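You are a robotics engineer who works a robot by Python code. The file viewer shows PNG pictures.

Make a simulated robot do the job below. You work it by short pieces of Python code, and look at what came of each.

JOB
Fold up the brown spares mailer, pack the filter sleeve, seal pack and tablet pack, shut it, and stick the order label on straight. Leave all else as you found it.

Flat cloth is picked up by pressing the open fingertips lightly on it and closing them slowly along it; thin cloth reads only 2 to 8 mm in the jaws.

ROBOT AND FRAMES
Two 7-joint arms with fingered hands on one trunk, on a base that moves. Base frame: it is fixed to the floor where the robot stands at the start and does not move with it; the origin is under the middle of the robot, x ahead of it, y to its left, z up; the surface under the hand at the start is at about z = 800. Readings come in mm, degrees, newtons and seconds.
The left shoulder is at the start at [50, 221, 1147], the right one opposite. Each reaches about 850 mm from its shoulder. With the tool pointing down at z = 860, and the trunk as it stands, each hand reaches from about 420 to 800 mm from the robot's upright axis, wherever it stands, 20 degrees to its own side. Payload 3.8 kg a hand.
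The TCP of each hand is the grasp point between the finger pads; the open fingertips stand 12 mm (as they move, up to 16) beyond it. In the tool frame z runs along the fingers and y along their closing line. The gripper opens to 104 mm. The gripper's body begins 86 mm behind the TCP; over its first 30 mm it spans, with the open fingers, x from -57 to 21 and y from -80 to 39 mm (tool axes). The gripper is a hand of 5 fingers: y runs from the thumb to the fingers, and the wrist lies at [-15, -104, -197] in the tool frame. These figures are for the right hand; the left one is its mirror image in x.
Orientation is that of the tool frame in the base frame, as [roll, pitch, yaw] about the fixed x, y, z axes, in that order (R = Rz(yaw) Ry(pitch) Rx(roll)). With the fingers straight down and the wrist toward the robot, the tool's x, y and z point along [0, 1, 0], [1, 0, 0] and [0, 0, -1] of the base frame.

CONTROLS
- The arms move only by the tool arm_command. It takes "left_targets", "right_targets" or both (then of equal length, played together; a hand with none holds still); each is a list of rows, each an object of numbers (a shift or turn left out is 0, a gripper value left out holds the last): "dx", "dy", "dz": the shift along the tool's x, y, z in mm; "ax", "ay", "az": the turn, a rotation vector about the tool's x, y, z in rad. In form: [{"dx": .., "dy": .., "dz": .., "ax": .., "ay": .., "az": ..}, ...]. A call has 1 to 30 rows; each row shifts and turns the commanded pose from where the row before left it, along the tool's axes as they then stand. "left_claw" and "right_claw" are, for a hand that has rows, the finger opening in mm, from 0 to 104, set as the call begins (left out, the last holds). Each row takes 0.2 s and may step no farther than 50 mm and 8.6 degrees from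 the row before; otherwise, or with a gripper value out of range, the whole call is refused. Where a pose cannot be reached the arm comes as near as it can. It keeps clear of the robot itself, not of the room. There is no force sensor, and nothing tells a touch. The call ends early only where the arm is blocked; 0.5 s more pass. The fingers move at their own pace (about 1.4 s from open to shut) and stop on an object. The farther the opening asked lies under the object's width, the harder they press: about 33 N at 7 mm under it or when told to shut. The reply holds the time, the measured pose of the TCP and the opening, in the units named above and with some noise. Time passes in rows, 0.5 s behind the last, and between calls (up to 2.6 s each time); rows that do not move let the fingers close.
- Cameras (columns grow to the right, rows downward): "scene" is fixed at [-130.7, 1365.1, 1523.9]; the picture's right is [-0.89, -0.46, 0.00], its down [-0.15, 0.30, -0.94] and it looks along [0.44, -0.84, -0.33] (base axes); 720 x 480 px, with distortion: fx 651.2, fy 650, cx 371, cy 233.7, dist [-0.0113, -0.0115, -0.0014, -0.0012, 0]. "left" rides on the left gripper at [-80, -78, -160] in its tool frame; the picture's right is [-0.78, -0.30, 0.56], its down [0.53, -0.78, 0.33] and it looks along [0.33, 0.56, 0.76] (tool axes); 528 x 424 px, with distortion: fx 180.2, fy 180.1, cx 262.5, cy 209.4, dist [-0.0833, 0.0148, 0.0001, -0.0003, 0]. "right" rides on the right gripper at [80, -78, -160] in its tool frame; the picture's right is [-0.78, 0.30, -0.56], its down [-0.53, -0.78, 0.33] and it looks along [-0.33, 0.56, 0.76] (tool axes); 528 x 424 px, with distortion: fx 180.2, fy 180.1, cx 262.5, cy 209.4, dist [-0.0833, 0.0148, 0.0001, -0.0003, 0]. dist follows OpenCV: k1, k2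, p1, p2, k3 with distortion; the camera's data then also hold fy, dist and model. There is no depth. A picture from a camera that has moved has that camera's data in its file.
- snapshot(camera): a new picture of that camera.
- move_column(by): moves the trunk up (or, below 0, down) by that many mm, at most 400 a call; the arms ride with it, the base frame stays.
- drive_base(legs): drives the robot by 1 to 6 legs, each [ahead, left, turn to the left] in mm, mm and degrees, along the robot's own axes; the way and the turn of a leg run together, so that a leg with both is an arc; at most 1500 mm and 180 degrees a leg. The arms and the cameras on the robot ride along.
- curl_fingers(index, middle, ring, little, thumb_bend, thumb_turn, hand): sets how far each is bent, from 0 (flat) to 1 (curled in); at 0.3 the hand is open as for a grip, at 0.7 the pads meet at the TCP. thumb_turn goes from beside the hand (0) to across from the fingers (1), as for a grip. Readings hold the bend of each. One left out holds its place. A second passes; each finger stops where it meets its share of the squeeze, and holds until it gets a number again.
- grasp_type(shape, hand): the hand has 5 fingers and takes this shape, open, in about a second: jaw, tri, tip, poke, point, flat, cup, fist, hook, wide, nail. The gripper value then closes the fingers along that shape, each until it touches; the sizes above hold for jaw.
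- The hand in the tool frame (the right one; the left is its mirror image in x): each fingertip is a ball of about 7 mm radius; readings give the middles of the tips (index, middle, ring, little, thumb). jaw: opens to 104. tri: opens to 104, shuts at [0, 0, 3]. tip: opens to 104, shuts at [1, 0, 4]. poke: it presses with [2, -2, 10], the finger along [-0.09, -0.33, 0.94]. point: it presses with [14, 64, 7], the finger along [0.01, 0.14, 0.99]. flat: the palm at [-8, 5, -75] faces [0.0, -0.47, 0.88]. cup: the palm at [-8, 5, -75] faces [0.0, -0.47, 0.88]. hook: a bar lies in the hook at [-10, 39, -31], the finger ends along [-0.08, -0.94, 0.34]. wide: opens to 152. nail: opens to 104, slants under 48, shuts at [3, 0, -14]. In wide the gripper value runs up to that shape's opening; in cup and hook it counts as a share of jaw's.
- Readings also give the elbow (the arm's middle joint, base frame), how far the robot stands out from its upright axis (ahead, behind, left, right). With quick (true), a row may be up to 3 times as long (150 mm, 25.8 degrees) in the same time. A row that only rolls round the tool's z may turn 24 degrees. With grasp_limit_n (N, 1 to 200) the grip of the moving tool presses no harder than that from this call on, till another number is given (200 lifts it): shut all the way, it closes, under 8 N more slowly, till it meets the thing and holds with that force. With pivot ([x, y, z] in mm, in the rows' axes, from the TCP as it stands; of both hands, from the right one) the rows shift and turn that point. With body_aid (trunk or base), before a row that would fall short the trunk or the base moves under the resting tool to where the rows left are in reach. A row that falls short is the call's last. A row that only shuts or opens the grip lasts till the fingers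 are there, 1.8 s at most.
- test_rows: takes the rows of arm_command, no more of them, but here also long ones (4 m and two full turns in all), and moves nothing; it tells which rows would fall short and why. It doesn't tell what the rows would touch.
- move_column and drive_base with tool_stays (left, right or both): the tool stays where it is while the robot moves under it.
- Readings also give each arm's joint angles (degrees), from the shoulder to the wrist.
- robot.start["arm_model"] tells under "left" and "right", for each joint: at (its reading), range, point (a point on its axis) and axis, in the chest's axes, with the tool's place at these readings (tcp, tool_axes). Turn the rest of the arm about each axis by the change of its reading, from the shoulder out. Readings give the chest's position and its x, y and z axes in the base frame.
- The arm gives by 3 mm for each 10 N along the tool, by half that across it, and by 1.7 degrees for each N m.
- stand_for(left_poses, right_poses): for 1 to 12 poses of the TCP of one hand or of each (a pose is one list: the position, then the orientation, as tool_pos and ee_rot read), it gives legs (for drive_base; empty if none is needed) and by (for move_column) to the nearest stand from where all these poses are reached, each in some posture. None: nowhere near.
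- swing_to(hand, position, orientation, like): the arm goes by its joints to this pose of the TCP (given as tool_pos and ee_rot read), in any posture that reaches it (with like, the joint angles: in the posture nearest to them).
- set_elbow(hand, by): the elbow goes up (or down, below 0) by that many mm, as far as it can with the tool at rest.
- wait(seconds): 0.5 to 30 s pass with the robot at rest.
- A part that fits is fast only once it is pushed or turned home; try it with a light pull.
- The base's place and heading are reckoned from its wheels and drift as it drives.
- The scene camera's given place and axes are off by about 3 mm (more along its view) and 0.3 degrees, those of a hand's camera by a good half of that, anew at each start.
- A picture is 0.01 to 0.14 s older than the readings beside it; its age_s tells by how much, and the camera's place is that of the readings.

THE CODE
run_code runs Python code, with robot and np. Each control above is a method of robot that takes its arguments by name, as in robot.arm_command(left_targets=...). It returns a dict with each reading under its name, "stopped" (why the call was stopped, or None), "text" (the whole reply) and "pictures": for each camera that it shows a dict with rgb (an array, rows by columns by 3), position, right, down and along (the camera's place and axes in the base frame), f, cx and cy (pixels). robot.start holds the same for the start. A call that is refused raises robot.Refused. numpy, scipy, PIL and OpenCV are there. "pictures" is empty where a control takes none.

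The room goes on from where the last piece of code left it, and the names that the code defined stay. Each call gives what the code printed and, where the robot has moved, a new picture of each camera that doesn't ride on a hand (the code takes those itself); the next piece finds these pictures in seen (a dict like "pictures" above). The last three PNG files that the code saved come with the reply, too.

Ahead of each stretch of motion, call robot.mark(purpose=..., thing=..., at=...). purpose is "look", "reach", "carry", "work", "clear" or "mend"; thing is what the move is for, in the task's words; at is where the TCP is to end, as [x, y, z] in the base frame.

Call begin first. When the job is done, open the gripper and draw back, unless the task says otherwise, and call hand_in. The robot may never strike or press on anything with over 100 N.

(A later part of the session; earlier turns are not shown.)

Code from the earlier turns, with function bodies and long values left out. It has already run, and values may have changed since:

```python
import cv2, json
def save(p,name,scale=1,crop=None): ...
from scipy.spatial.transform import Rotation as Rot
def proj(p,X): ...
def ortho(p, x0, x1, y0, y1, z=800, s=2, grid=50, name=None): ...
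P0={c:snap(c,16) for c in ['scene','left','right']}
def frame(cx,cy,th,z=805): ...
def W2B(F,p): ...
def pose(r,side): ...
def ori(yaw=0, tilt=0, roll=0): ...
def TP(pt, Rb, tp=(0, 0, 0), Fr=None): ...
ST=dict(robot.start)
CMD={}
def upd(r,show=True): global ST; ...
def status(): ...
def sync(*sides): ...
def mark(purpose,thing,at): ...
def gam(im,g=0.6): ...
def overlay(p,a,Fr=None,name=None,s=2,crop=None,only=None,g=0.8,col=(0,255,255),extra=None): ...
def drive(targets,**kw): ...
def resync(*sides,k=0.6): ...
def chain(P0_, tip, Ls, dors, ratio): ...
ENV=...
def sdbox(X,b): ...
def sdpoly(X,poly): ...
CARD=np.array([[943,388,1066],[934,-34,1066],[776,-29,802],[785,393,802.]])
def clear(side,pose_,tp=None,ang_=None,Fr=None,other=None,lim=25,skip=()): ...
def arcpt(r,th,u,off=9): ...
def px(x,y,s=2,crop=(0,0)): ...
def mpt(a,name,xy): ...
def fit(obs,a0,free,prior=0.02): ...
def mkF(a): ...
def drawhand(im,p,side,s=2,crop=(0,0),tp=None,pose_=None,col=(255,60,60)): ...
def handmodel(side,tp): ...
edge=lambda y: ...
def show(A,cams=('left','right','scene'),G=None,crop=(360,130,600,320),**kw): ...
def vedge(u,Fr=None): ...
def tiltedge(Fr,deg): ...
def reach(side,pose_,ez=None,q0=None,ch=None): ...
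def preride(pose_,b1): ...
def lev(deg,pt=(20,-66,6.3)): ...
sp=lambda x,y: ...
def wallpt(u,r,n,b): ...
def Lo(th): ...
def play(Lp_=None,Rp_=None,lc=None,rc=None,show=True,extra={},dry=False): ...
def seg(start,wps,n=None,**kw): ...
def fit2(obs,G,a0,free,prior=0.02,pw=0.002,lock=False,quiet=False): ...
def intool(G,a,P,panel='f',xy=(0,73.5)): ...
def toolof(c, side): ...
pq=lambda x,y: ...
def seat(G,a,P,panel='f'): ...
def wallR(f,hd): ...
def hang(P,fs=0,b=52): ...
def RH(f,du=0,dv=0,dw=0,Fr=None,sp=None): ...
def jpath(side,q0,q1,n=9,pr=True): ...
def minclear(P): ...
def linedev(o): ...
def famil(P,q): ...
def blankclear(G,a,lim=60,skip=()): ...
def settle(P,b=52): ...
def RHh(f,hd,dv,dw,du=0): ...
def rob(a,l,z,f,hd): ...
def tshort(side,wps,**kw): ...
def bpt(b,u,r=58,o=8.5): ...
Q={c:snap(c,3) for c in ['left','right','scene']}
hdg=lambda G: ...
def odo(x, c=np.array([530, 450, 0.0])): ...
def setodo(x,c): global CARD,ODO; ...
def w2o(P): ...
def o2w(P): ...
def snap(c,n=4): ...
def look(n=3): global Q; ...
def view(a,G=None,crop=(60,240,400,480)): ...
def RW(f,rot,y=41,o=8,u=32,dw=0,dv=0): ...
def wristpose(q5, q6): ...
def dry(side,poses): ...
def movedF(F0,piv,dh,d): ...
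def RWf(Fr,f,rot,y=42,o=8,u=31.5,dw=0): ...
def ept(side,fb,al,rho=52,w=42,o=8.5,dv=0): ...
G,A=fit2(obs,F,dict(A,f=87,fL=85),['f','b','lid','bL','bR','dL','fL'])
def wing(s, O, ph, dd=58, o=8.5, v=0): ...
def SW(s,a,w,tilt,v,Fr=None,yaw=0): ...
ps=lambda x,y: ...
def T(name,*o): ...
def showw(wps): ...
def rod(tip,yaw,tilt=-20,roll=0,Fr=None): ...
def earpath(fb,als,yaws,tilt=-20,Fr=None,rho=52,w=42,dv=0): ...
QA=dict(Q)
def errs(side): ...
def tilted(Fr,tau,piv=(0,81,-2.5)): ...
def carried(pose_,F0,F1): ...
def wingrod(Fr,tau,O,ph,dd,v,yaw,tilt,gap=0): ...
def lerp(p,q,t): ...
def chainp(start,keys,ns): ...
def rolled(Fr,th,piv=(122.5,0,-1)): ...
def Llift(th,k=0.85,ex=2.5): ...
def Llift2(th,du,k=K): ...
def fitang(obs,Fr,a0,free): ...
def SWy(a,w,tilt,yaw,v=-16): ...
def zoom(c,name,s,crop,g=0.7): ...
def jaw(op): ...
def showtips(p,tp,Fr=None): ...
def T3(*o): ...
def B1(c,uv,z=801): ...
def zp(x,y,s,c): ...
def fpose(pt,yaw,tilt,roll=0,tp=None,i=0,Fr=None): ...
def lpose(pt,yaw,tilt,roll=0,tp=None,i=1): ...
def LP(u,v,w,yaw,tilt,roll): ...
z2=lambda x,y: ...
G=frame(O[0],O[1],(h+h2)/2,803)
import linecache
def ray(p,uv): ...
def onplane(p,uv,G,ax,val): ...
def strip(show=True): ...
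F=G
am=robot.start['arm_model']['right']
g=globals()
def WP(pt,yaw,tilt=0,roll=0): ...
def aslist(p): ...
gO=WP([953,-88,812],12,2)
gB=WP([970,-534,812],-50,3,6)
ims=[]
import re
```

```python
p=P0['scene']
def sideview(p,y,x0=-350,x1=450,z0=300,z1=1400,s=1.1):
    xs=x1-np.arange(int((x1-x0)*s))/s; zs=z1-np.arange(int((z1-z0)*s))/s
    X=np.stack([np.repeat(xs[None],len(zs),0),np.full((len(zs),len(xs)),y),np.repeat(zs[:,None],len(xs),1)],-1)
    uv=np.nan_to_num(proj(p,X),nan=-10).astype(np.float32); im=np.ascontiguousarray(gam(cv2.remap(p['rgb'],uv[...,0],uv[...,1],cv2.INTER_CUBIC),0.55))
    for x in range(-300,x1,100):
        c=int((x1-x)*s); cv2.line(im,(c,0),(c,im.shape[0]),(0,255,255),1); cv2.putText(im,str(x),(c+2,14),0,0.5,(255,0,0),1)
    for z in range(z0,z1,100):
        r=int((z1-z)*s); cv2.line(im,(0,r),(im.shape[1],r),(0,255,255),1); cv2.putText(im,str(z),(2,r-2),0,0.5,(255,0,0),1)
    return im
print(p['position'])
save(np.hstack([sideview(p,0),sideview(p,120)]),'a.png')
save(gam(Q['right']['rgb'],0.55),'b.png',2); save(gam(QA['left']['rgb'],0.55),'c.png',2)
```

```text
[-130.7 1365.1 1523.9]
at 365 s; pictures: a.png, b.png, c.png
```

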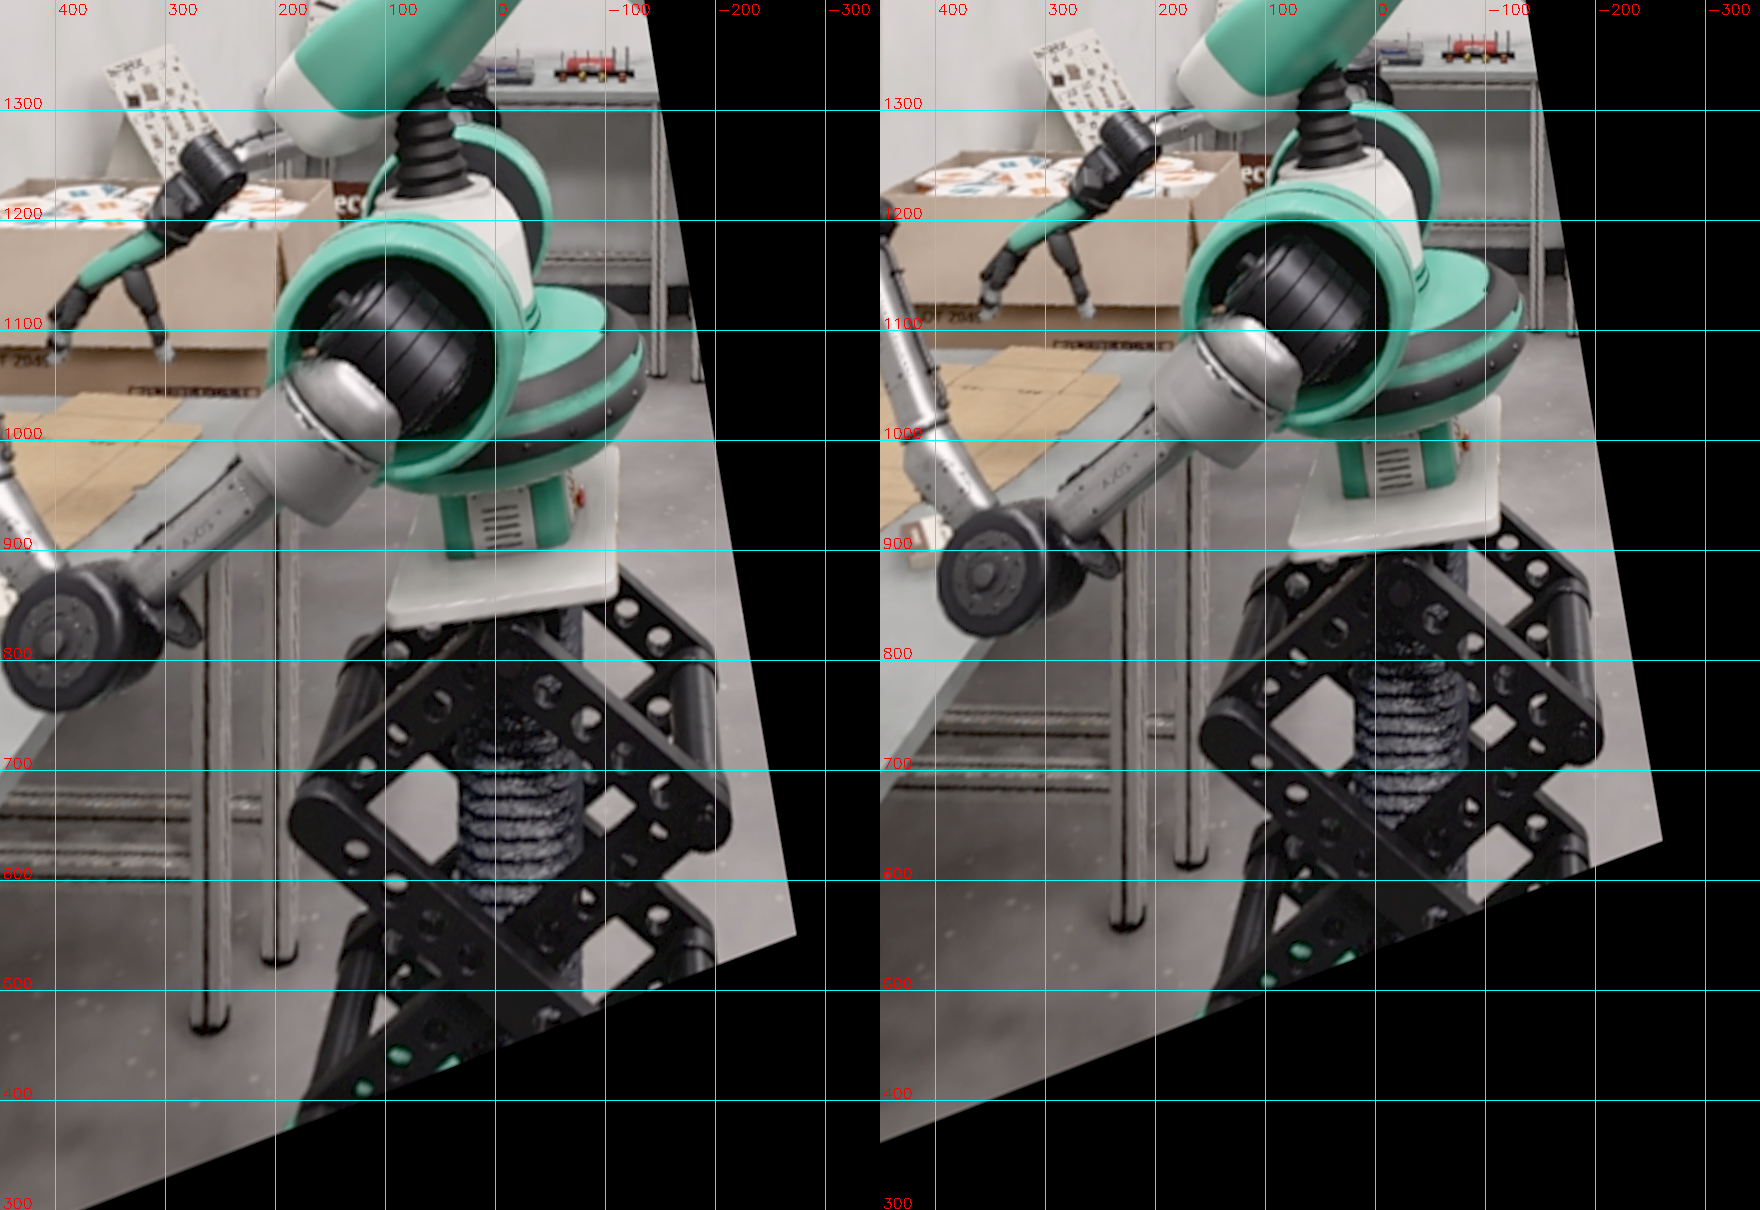

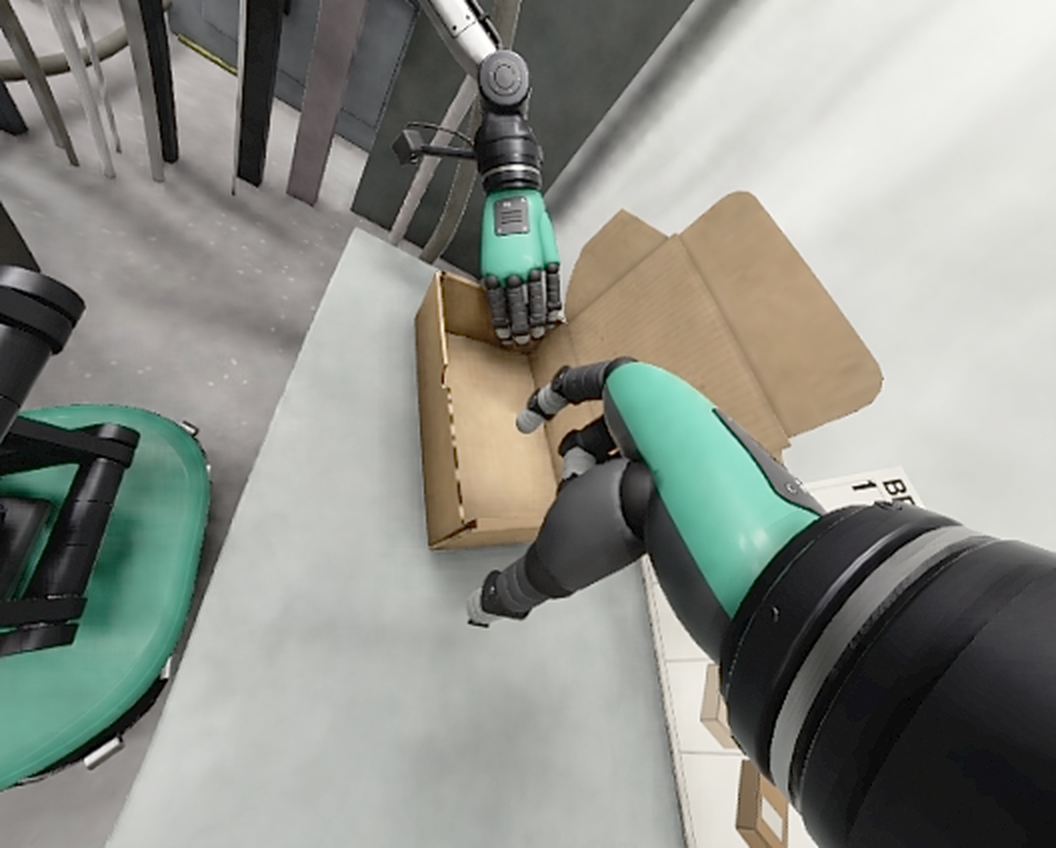

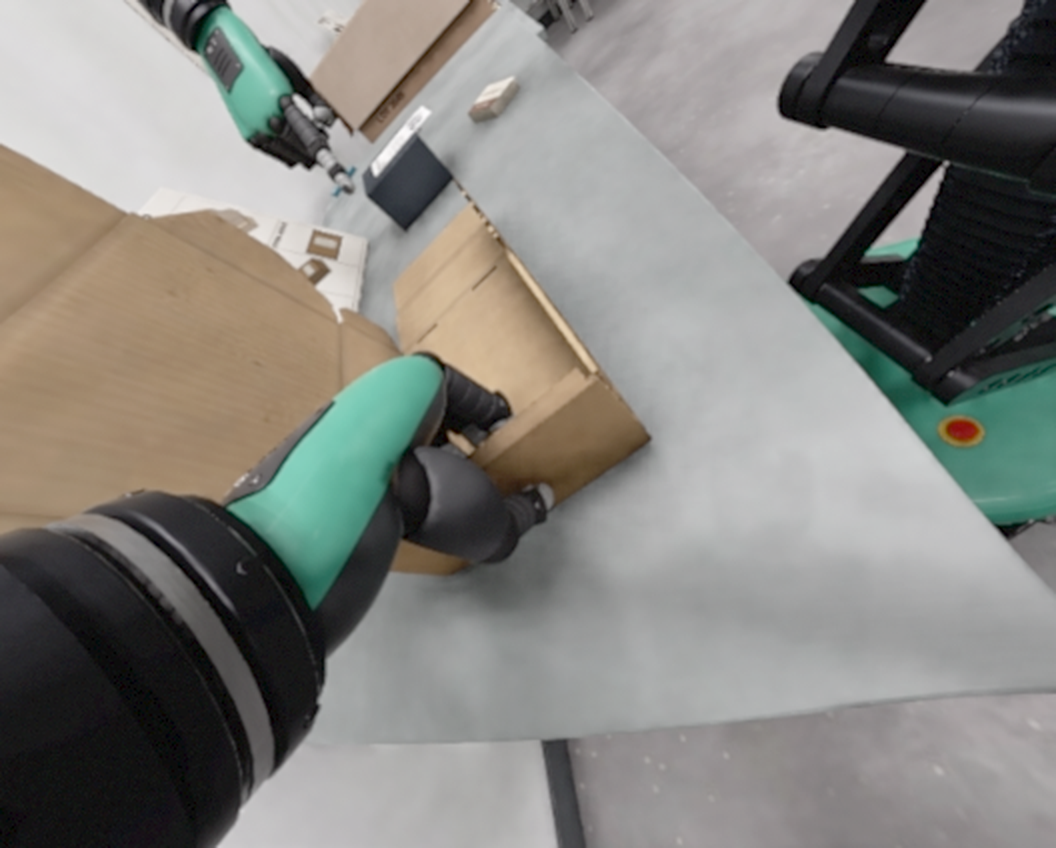

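```python
def WP(pt,yaw,tilt=0,roll=0,tp=(0,0,0)):
    R=frame(0,0,0,0)['R']@ori(yaw,tilt,roll); return np.array(pt,float)-R@np.array(tp,float),R
J82=jaw(82)
sl=np.array([480,-49.,810])
preS=WP(sl+[0,0,85],33,2,0,tp=(-6,0,0))
plR=seg(CMD['right'],[WP([490,150,950],52,5),WP([478,0,935],38,3),preS],n=14)
cL=CMD['left']; up=(cL[0]+[-8,0,62],cL[1])
mid=WP([505,625,950],-62,4,22); trL=WP([492,655,1035],10,0)
plL=seg(cL,[up,mid,trL],n=19,smooth=1)
JL=np.array(ST['left_fingertips'])
for p in plR[::2]+[plR[-1]]: print('R',np.round(p[0]),clear('right',p,J82,A,lim=30))
for p in plL[:8]+plL[8::3]: print('L',np.round(p[0]),clear('left',p,JL,A,lim=25,skip=('fL','bL')))
print(dry('right',plR)); print(dry('left',plL)); print(reach('left',trL),reach('right',preS))
g0=WP(sl,33,2,0,tp=(-6,0,0)); print(clear('right',g0,J82,A,lim=40))
```

```text
R [491. 336. 940.] 
R [491. 273. 943.] 
R [490. 209. 947.] 
R [490. 146. 950.] 
R [485.  83. 943.] 
R [480.  20. 937.] 
R [477. -32. 906.] 
R [477. -44. 895.] 
L [550. 606. 863.] sL:thumb 11,index 13,middle 15 | rL:ring 10,middle 10,index 14 | iL:index 6,middle 8,ring 10
L [546. 606. 889.] sL:index 12,thumb 14,middle 20 | rL:index 6,thumb 14,middle 15 | iL:index 6,middle 15,thumb 21
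L [539. 609. 909.] sL:index 22 | rL:index 20 | iL:index 20
L [531. 613. 920.] 
L [522. 617. 930.] 
L [514. 621. 939.] 
L [507. 624. 948.] 
L [504. 627. 957.] 
L [503. 630. 964.] 
L [499. 638. 986.] 
L [ 496.  646. 1009.] 
L [ 493.  653. 1030.] 
every row is in reach
every row is in reach
q [ 63  57 -35 126  57 -98  48] e 0/0 el [ 181.  847. 1065.] q [ 120  126 -112  119   97  -59  -33] e 0/0 el [  62. -119. 1078.]
label:ring 33,little 34,middle 34 | sleeve:thumb 8,index 16,little 16 | table:thumb -2,middle 1,index 1
at 365 s; pictures: scene
```

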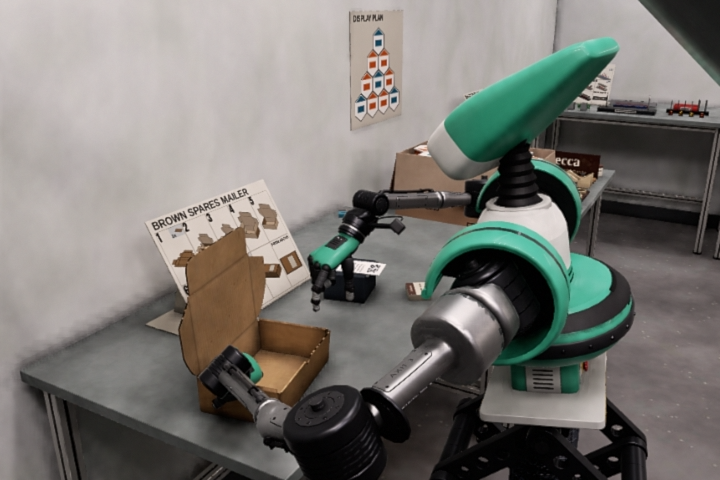

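```python
up=(cL[0]+[-6,-3,62],cL[1]); trL=WP([495,655,1025],10,0)
plL=seg(cL,[up,mid,trL],n=19,smooth=1)
plR=seg(CMD['right'],[WP([490,150,950],52,5),WP([478,0,935],38,3),preS],n=17,smooth=1)
mark('reach','filter sleeve',preS[0])
play(plL,plR,rc=82,extra=dict(grasp_limit_n=200))
look(6)
im=ortho(Q['right'],400,580,-150,40,z=819.5,s=5,grid=20); save(im if not isinstance(im,type(None)) else Q['right'],'a.png')
save(Q['right'],'b.png',2); overlay(Q['left'],A,F,'c.png')
```

```text
left box [-179.9  -19.8  221.7] err [ 1.  -0.2 -0.3] aerr [ 0.3 -0.1 -0.3] w 26.7 elbow [154.8, 868.9, 1139.3] q [ 93.  68. -69. 126.  66. -83.  56.]
right box [ 500.2 -187.7   93.4] err [2.4 0.1 1.4] aerr [-0.2 -0.2 -0. ] w 82.6 elbow [86.0, -124.0, 1214.2] q [ 68. 123. -82. 119. 124. -35. -45.]
at 369 s; pictures: scene, a.png, b.png, c.png
```

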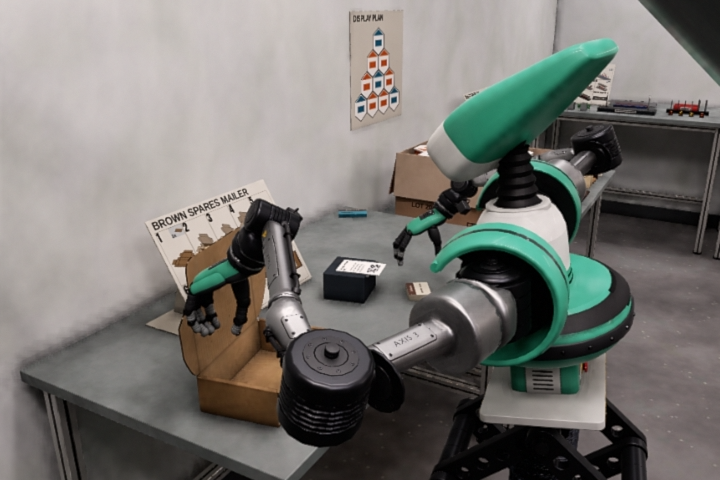

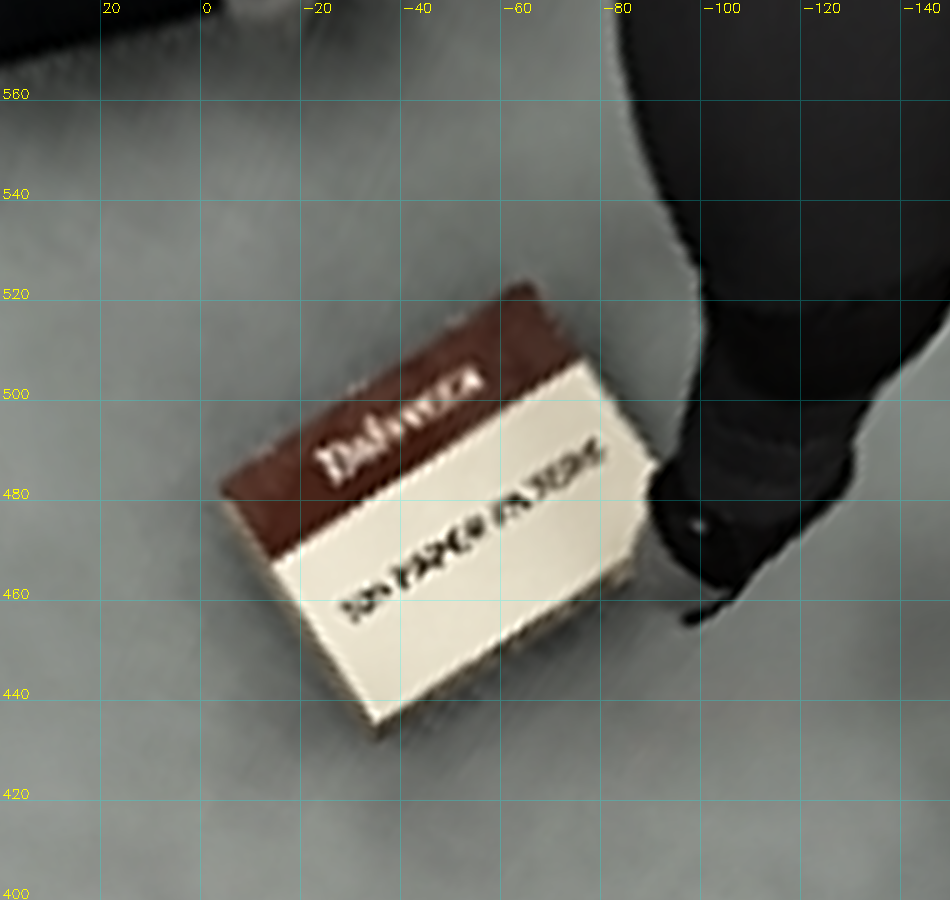

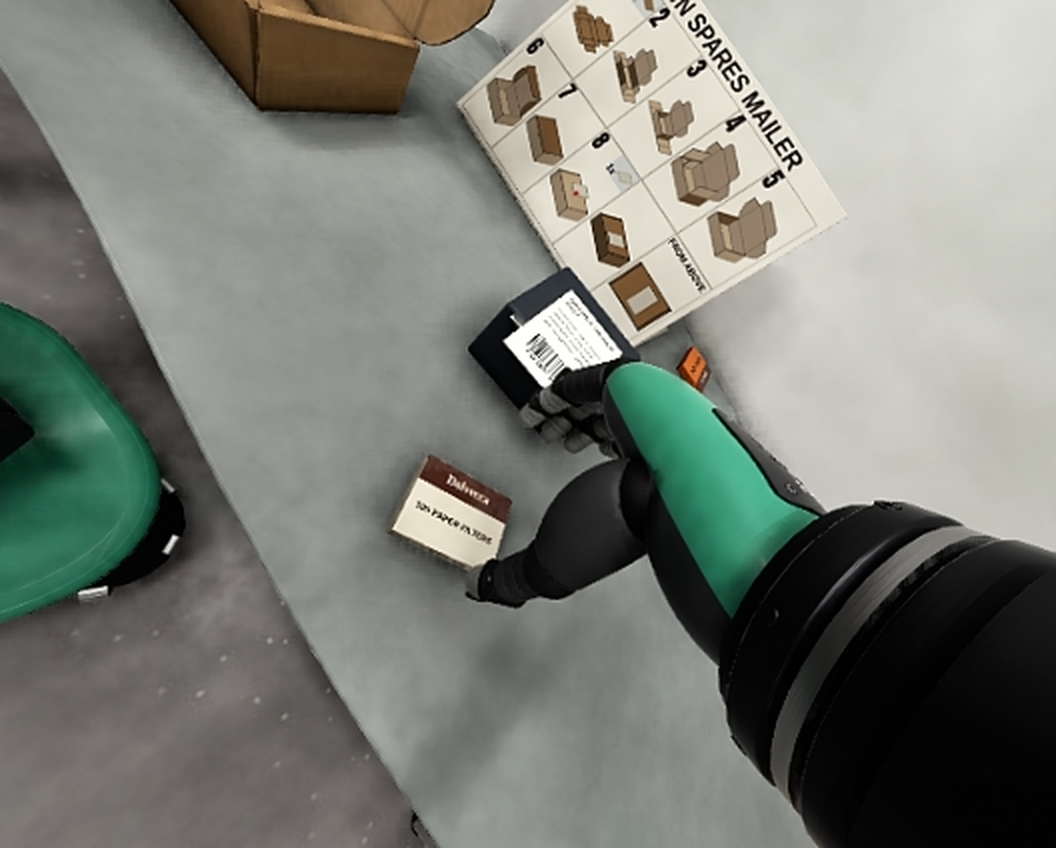

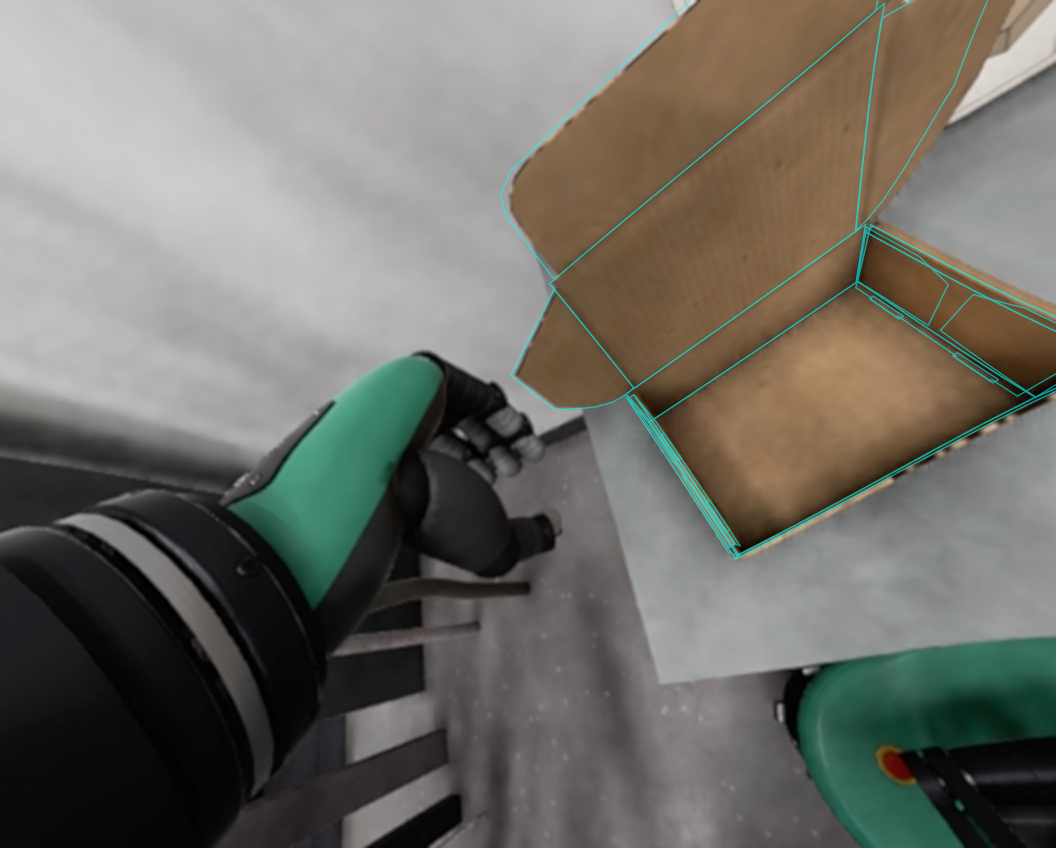

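```python
QS=dict(Q)
e=pose(ST,'right')[0]-CMD['right'][0]; print(e)
gS=WP(np.array([479.5,-50.5,814.5])-e*0.8,33,1,0,tp=(-8,0,0))
print(clear('right',gS,J82,A,lim=40))
pl=seg(CMD['right'],[gS],n=4)
t=dry('right',pl); print(t)
if 'every row' in t:
    mark('reach','filter sleeve',gS[0])
    play(None,pl,show=False)
    play(None,[gS]*3,rc=0,extra=dict(grasp_limit_n=12))
    print(ST['right_fingertips'],ST['right_bend'],pose(ST,'right')[0])
    look(4); save(Q['right'],'b.png',2)
```

```text
[ 0.6 -2.3  1.4]
label:ring 32,little 32,middle 33 | sleeve:thumb 9,index 15,middle 16 | table:thumb 2,middle 3,index 4
every row is in reach
left box [-180.   -19.8  221.7] err [ 0.9 -0.2 -0.3] aerr [ 0.3  0.1 -0.3] w 26.7 elbow [154.8, 868.9, 1139.3] q [ 93.  68. -69. 126.  66. -83.  56.]
right box [ 495.9 -188.8   11.5] err [0.5 0.5 1.1] aerr [-0.2 -0.2 -0. ] w 52.5 elbow [121.3, -136.8, 1195.9] q [ 67. 115. -93. 115. 123. -25. -50.]
[[5.9, 32.6, 3.9], [-11.1, 33.1, 3.4], [-27.6, 32.9, 0.1], [-41.6, 29.7, -11.8], [1.4, -35.2, 2.5]] [0.5, 0.5, 0.5, 0.54, 0.5, 1.0] [475.3 -42.3 814.5]
at 373 s; pictures: scene, b.png
```

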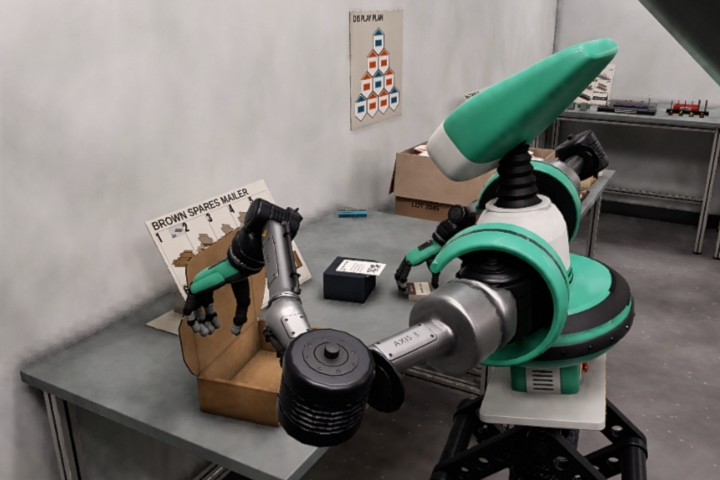

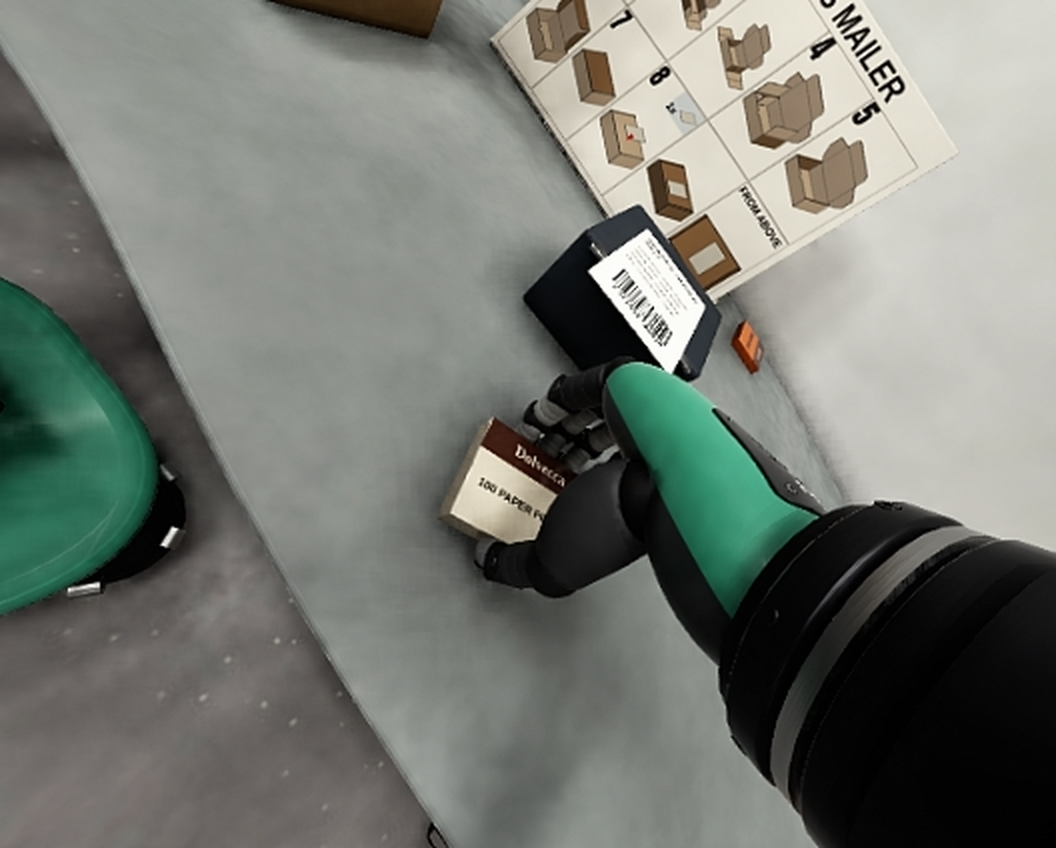

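```python
Jg=np.array(ST['right_fingertips'])
c=CMD['right']
ab=TP([40,-2,118],ori(3,2)); dn=TP([40,0,15],ori(0,1))
wps=[(c[0]+[-8,0,60],c[1]),WP([468,20,935],36,3),WP([490,250,940],32,4),ab,dn]
pl=seg(c,wps,n=24,smooth=1)
for p in pl[:5]+pl[-9:]: print(np.round(W2B(F,p[0])),clear('right',p,Jg,A,lim=25,skip=('sleeve','table','fR','bR','fL','bL')))
t=dry('right',pl); print(t, reach('right',dn))
```

```text
[ 495. -192.   29.] 
[ 492. -194.   54.] 
[ 481. -194.   79.] 
[ 463. -190.  102.] 
[ 442. -184.  120.] 
[142. -67. 129.] 
[117. -51. 126.] 
[ 92. -35. 124.] 
[ 67. -19. 121.] 
[ 47.  -7. 112.] 
[40. -2. 89.] 
[40. -1. 60.] 
[40. -0. 34.] base:thumb 22,index 22,middle 23 | b:middle 23 | lid:middle 23 | rR:little 22 | iR:little 22
[40.  0. 15.] base:thumb 3,index 4,middle 4 | b:middle 22 | rR:little 20,palm 24 | iR:little 20,palm 24
right hand would fall short: row 12 (row 12: joint 4 at its end (1 is at the shoulder); short by 21.0 mm and 1.0 degrees; another posture of q [ 112   19 -127  106   49  -58  105] e 0/0 el [ 439.  132. 1195.]
at 373 s; pictures: scene
```

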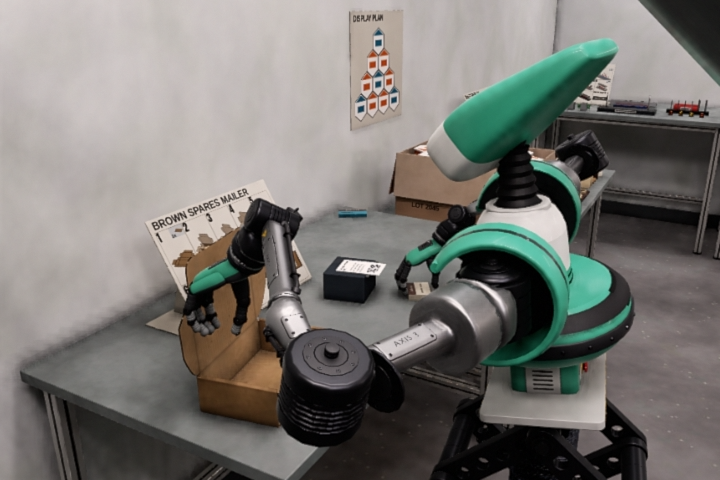

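```python
wps=[(c[0]+[-6,0,70],c[1]),WP([490,10,935],36,1),WP([535,140,935],34,0),WP([550,290,932],26,1),ab,dn]
pl=seg(c,wps,n=24,smooth=1)
bad=False
for p in pl[:-3]:
    s=clear('right',p,Jg,A,lim=22,skip=('sleeve','table','fR','bR','fL','bL'))
    if s: print(np.round(p[0]),s); bad=True
t=dry('right',pl); print(t)
if 'every row' in t and not bad:
    mark('carry','filter sleeve',dn[0])
    play(None,pl); print(ST['right_width'])
    look(4); save(gam(Q['right']['rgb'],0.7),'b.png',2); save(gam(Q['left']['rgb'],0.7),'a.png',2)
```

```text
every row is in reach
left box [-180.1  -19.7  221.7] err [ 0.8 -0.1 -0.3] aerr [ 0.3  0.1 -0.3] w 26.7 elbow [154.8, 868.9, 1139.3] q [ 93.  68. -69. 126.  66. -83.  56.]
right box [41.3 -0.1 14.3] err [ 1.3 -0.1 -0.7] aerr [-0.2  0.3  0.1] w 51.7 elbow [383.2, 87.0, 978.9] q [ 59.  27. -70. 106.  22. -84.  67.]
51.7
at 378 s; pictures: scene, b.png, a.png
```

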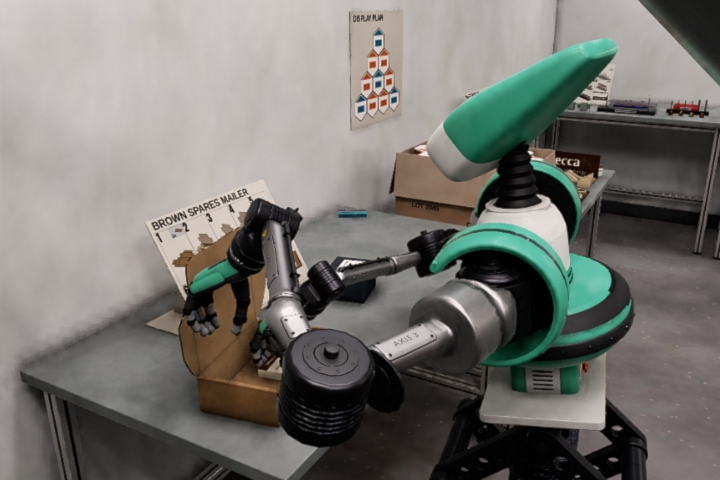

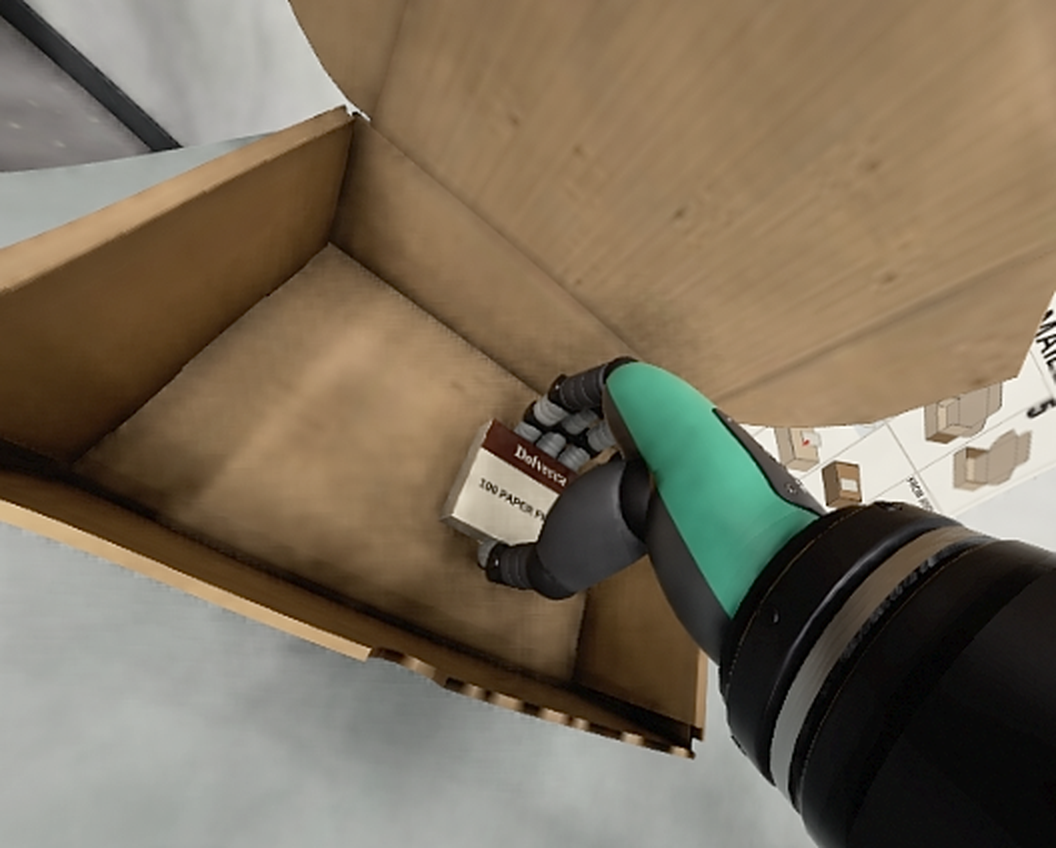

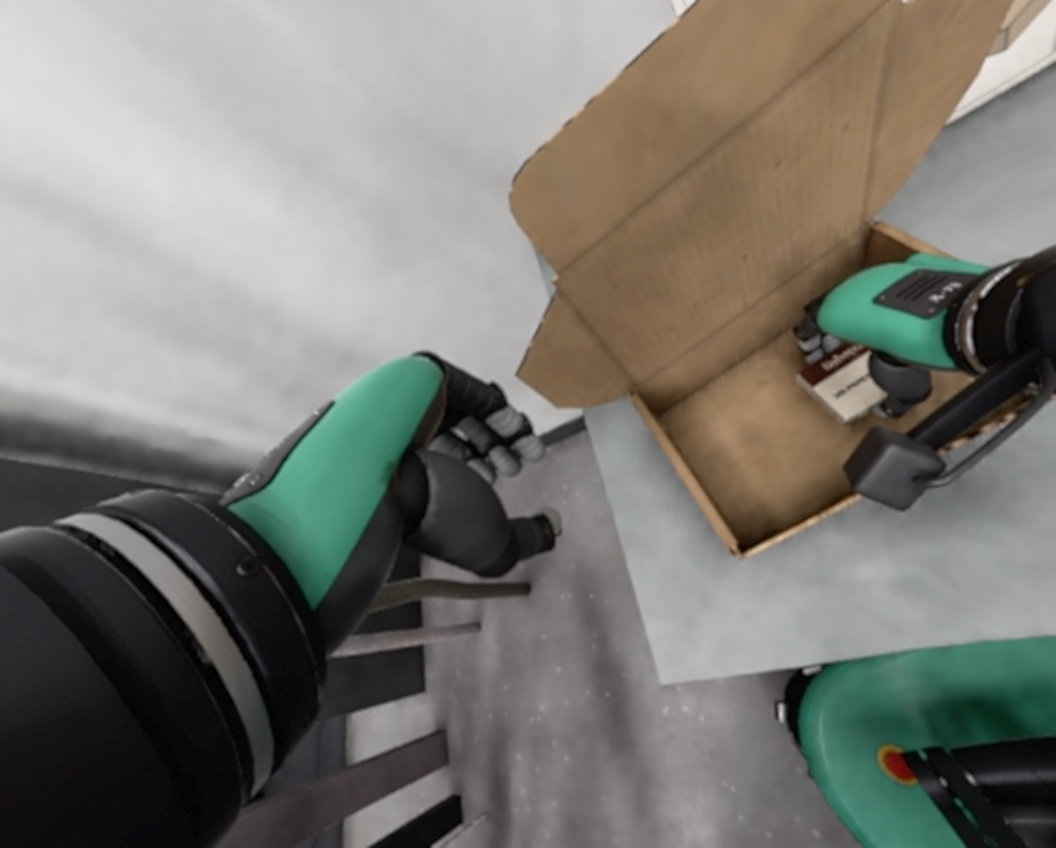

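```python
trR=WP([565,245,1025],-12,0)
mark('clear','filter sleeve',trR[0])
play(None,[CMD['right']]*2,rc=72,show=False)
pl=seg(CMD['right'],[TP([40,-3,110],ori(0,1)),WP([548,380,985],4,0),trR],n=12,smooth=1)
J72=jaw(72); bad=False
for p in pl:
    s=clear('right',p,J72,A,lim=12,skip=('sleeve','table','base','fR','bR','fL','bL'))
    if s: print(np.round(p[0]),s)
t=dry('right',pl); print(t)
if 'every row' in t:
    play(None,pl)
    mark('reach','seal pack and tablet pack',[953,-88,900])
    r=robot.move_column(by=-100); upd(r,False); print(r['text']); sync()
    look(4); save(gam(Q['left']['rgb'],0.7),'a.png',2)
```

```text
every row is in reach
left box [-180.   -19.8  221.7] err [ 0.9 -0.2 -0.3] aerr [ 0.3  0.1 -0.3] w 26.7 elbow [154.8, 868.9, 1139.3] q [ 93.  68. -70. 126.  66. -83.  56.]
right box [238.8 -40.3 220.2] err [ 4.2 -0.9 -1.8] aerr [-0.7  0.2 -0.1] w 72.7 elbow [365.9, -38.0, 1097.1] q [  77.   56.  -53.  126.   54. -108.   76.]
t: 384.1
left_tool_pos: [493.8, 653.8, 926.2]
left_ee_rot: [179.6, 0.0, 99.8]
left_width: 26.6
left_shape: jaw
left_bend: [0.6, 0.6, 0.6, 0.61, 0.59, 1.0]
left_fingertips: [[-6.3, 20.6, 4.3], [11.3, 20.2, 4.5], [27.3, 19.8, -0.2], [42.4, 21.7, -12.1], [-0.4, -20.9, 3.2]]
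left_joint angles: [73.0, 63.1, -34.7, 133.7, 62.8, -97.8, 53.6]
left_elbow: [198.5, 867.5, 966.7]
right_tool_pos: [564.4, 243.1, 925.2]
right_ee_rot: [-179.6, 0.1, 77.9]
right_width: 72.7
right_shape: jaw
right_bend: [0.42, 0.42, 0.42, 0.43, 0.42, 0.99]
right_fingertips: [[6.5, 43.8, 4.3], [-11.7, 43.4, 4.2], [-26.9, 42.7, 0.8], [-43.3, 45.3, -13.2], [0.0, -44.0, 3.3]]
right_joint angles: [80.1, 55.7, -43.0, 133.5, 55.1, -115.4, 76.8]
right_elbow: [400.1, -31.7, 964.2]
trunk travel left (down, up): [-123.0, 334.0]
robot x, y, heading: [60.1, 359.8, 10.4]
stands out: [540.0, 342.0, 550.0, 525.0]
chest position: [109.4, 370.5, 1041.4]
chest axes: [[0.9422, 0.1755, -0.2854], [-0.1831, 0.9831, 0.0], [0.2806, 0.0523, 0.9584]]
at 384 s; pictures: scene, a.png
```

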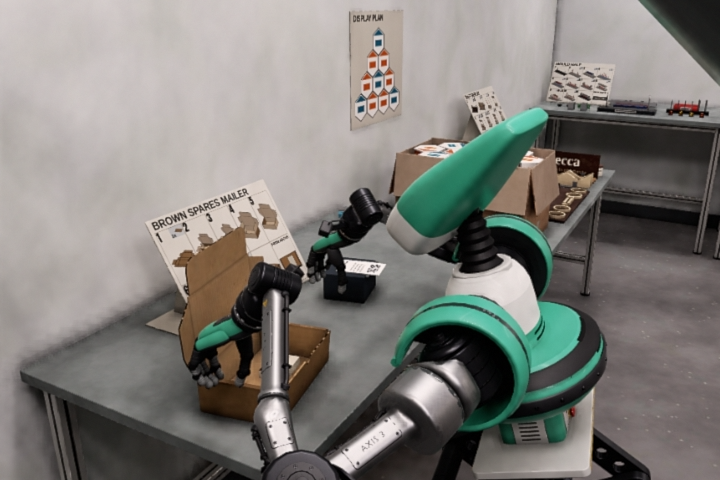

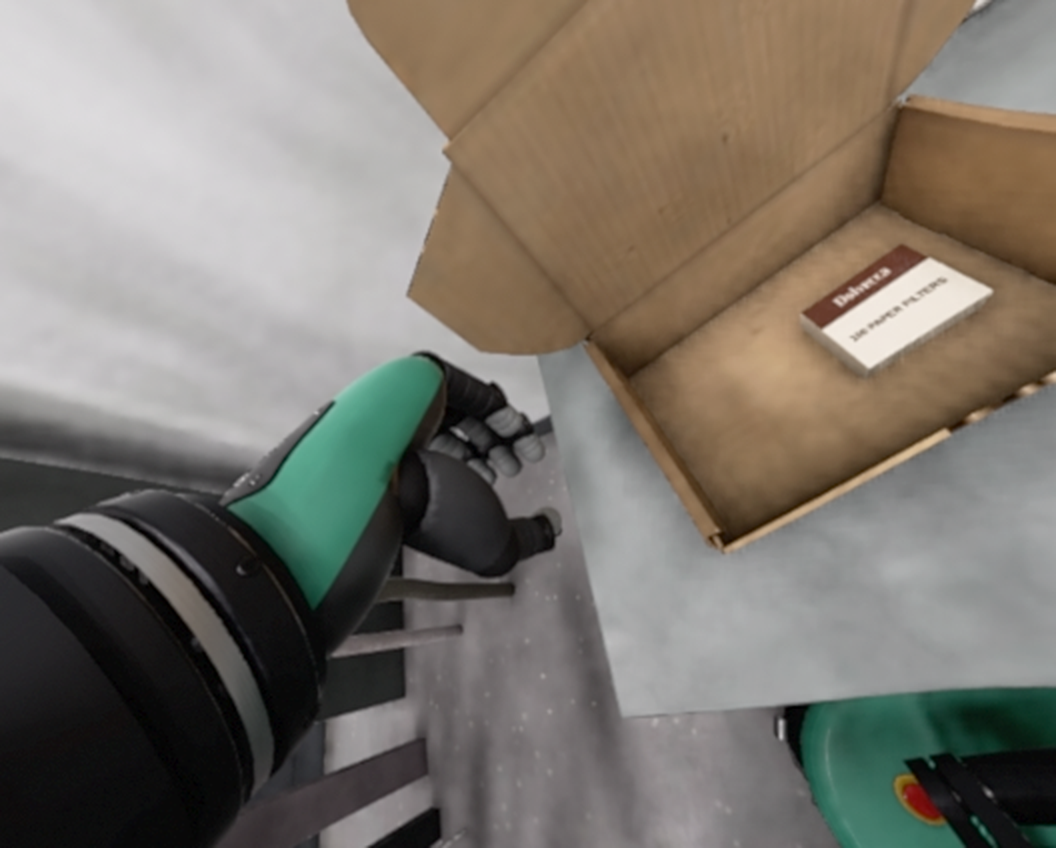

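```python
F_box_odo=F
mark('reach','seal pack and tablet pack',[808,-88,915])
drive([[60,-180,2]])
sync(); print(ST['stands out'],ST['right_elbow'],ST['left_elbow'],pose(ST,'left')[0],pose(ST,'right')[0])
look(6)
save(gam(Q['left']['rgb'],0.7),'a.png',2); save(gam(Q['right']['rgb'],0.7),'b.png',2)
```

```text
legs [[-58.4, -537.1, -8.4]]
now [59.5, -148.1, 1.7]
[541.0, 344.0, 551.0, 524.0] [337.0, -598.2, 966.8] [271.9, 328.1, 966.5] [533.3  69.7 923.8] [ 540.  -347.7  925.9]
at 388 s; pictures: scene, a.png, b.png
```

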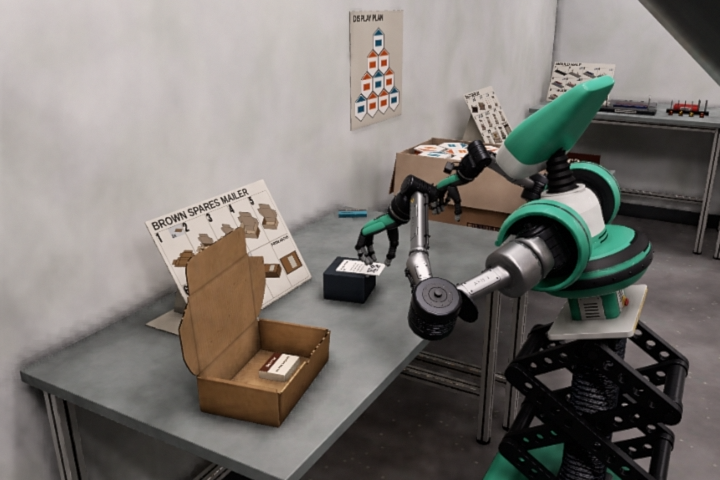

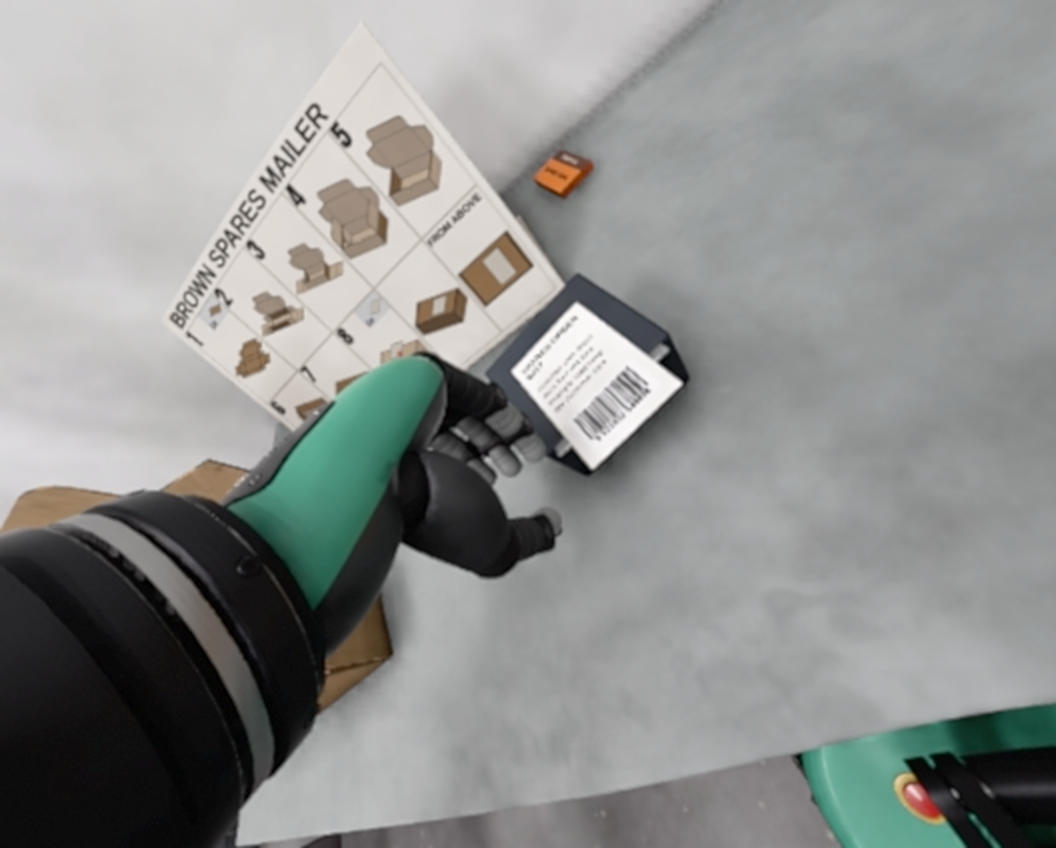

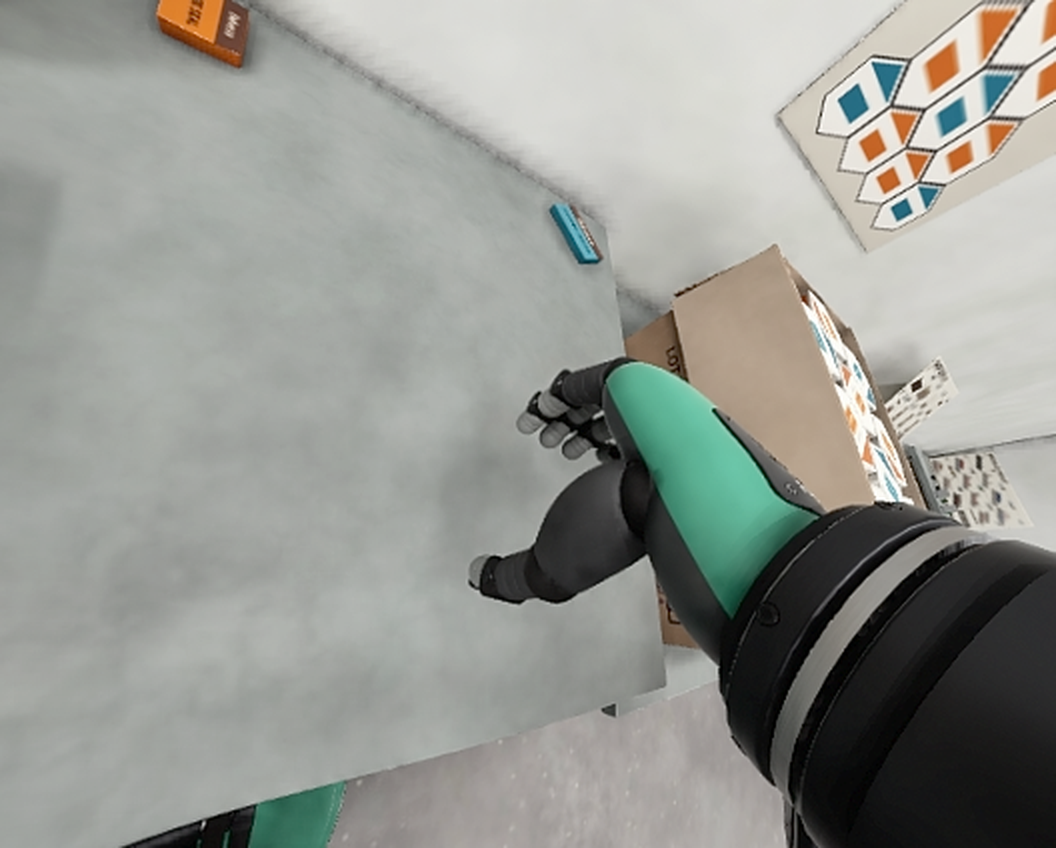

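```python
print(status())
import inspect
print(ENV)
print(CARD)
print(Q.keys())
```

```text
left box [ 399.  -108.   120.8] err [0. 0. 0.] aerr [0. 0. 0.] w 26.6 elbow [271.9, 328.1, 966.5] q [ 73.  63. -35. 134.  63. -98.  54.]
right box [ 808.1 -191.2  122.9] err [0. 0. 0.] aerr [0. 0. 0.] w 72.7 elbow [337.0, -598.2, 966.8] q [  80.   56.  -43.  134.   55. -115.   77.]
None
{'disp': (array([637.9,  25.7, 838. ]), (54, 57, 38), np.float64(14.100609974872093)), 'label': (array([611.6,  18.7, 877. ]), (58, 38, 1), np.float64(14.100609974872093)), 'sleeve': (array([478.5, -53.8, 810. ]), (28.5, 37.5, 10), np.float64(32.10060997487209)), 'carton': (array([ 661.6, -925.2,  880. ]), (245, 205, 120), np.float64(0.7006099748720929)), 'table': (array([704.6,  30. , 788. ]), (341, 655, 12.5), np.float64(0.7006099748720929)), 'orange': (array([953.8, -80.9, 808. ]), (40, 25, 8), np.float64(12.100609974872093)), 'blue': (array([ 970.4, -533.6,  808. ]), (42, 25, 8), np.float64(40.10060997487209)), 'ntable': (array([  733.7, -1090.6,   686. ]), (400, 450, 13), np.float64(0.7006099748720929))}
[[ 933.5  418.7 1066. ]
 [ 940.    -3.3 1066. ]
 [ 781.9   -4.1  802. ]
 [ 775.4  417.9  802. ]]
dict_keys(['left', 'right', 'scene'])
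at 388 s; pictures: none, as the robot has not moved
```

```python
look(4)
save(Q['left'],'l.png',2); save(Q['right'],'r.png',2); save(Q['scene'],'s.png',2)
```

```text
at 388 s; pictures: l.png, r.png, s.png
```

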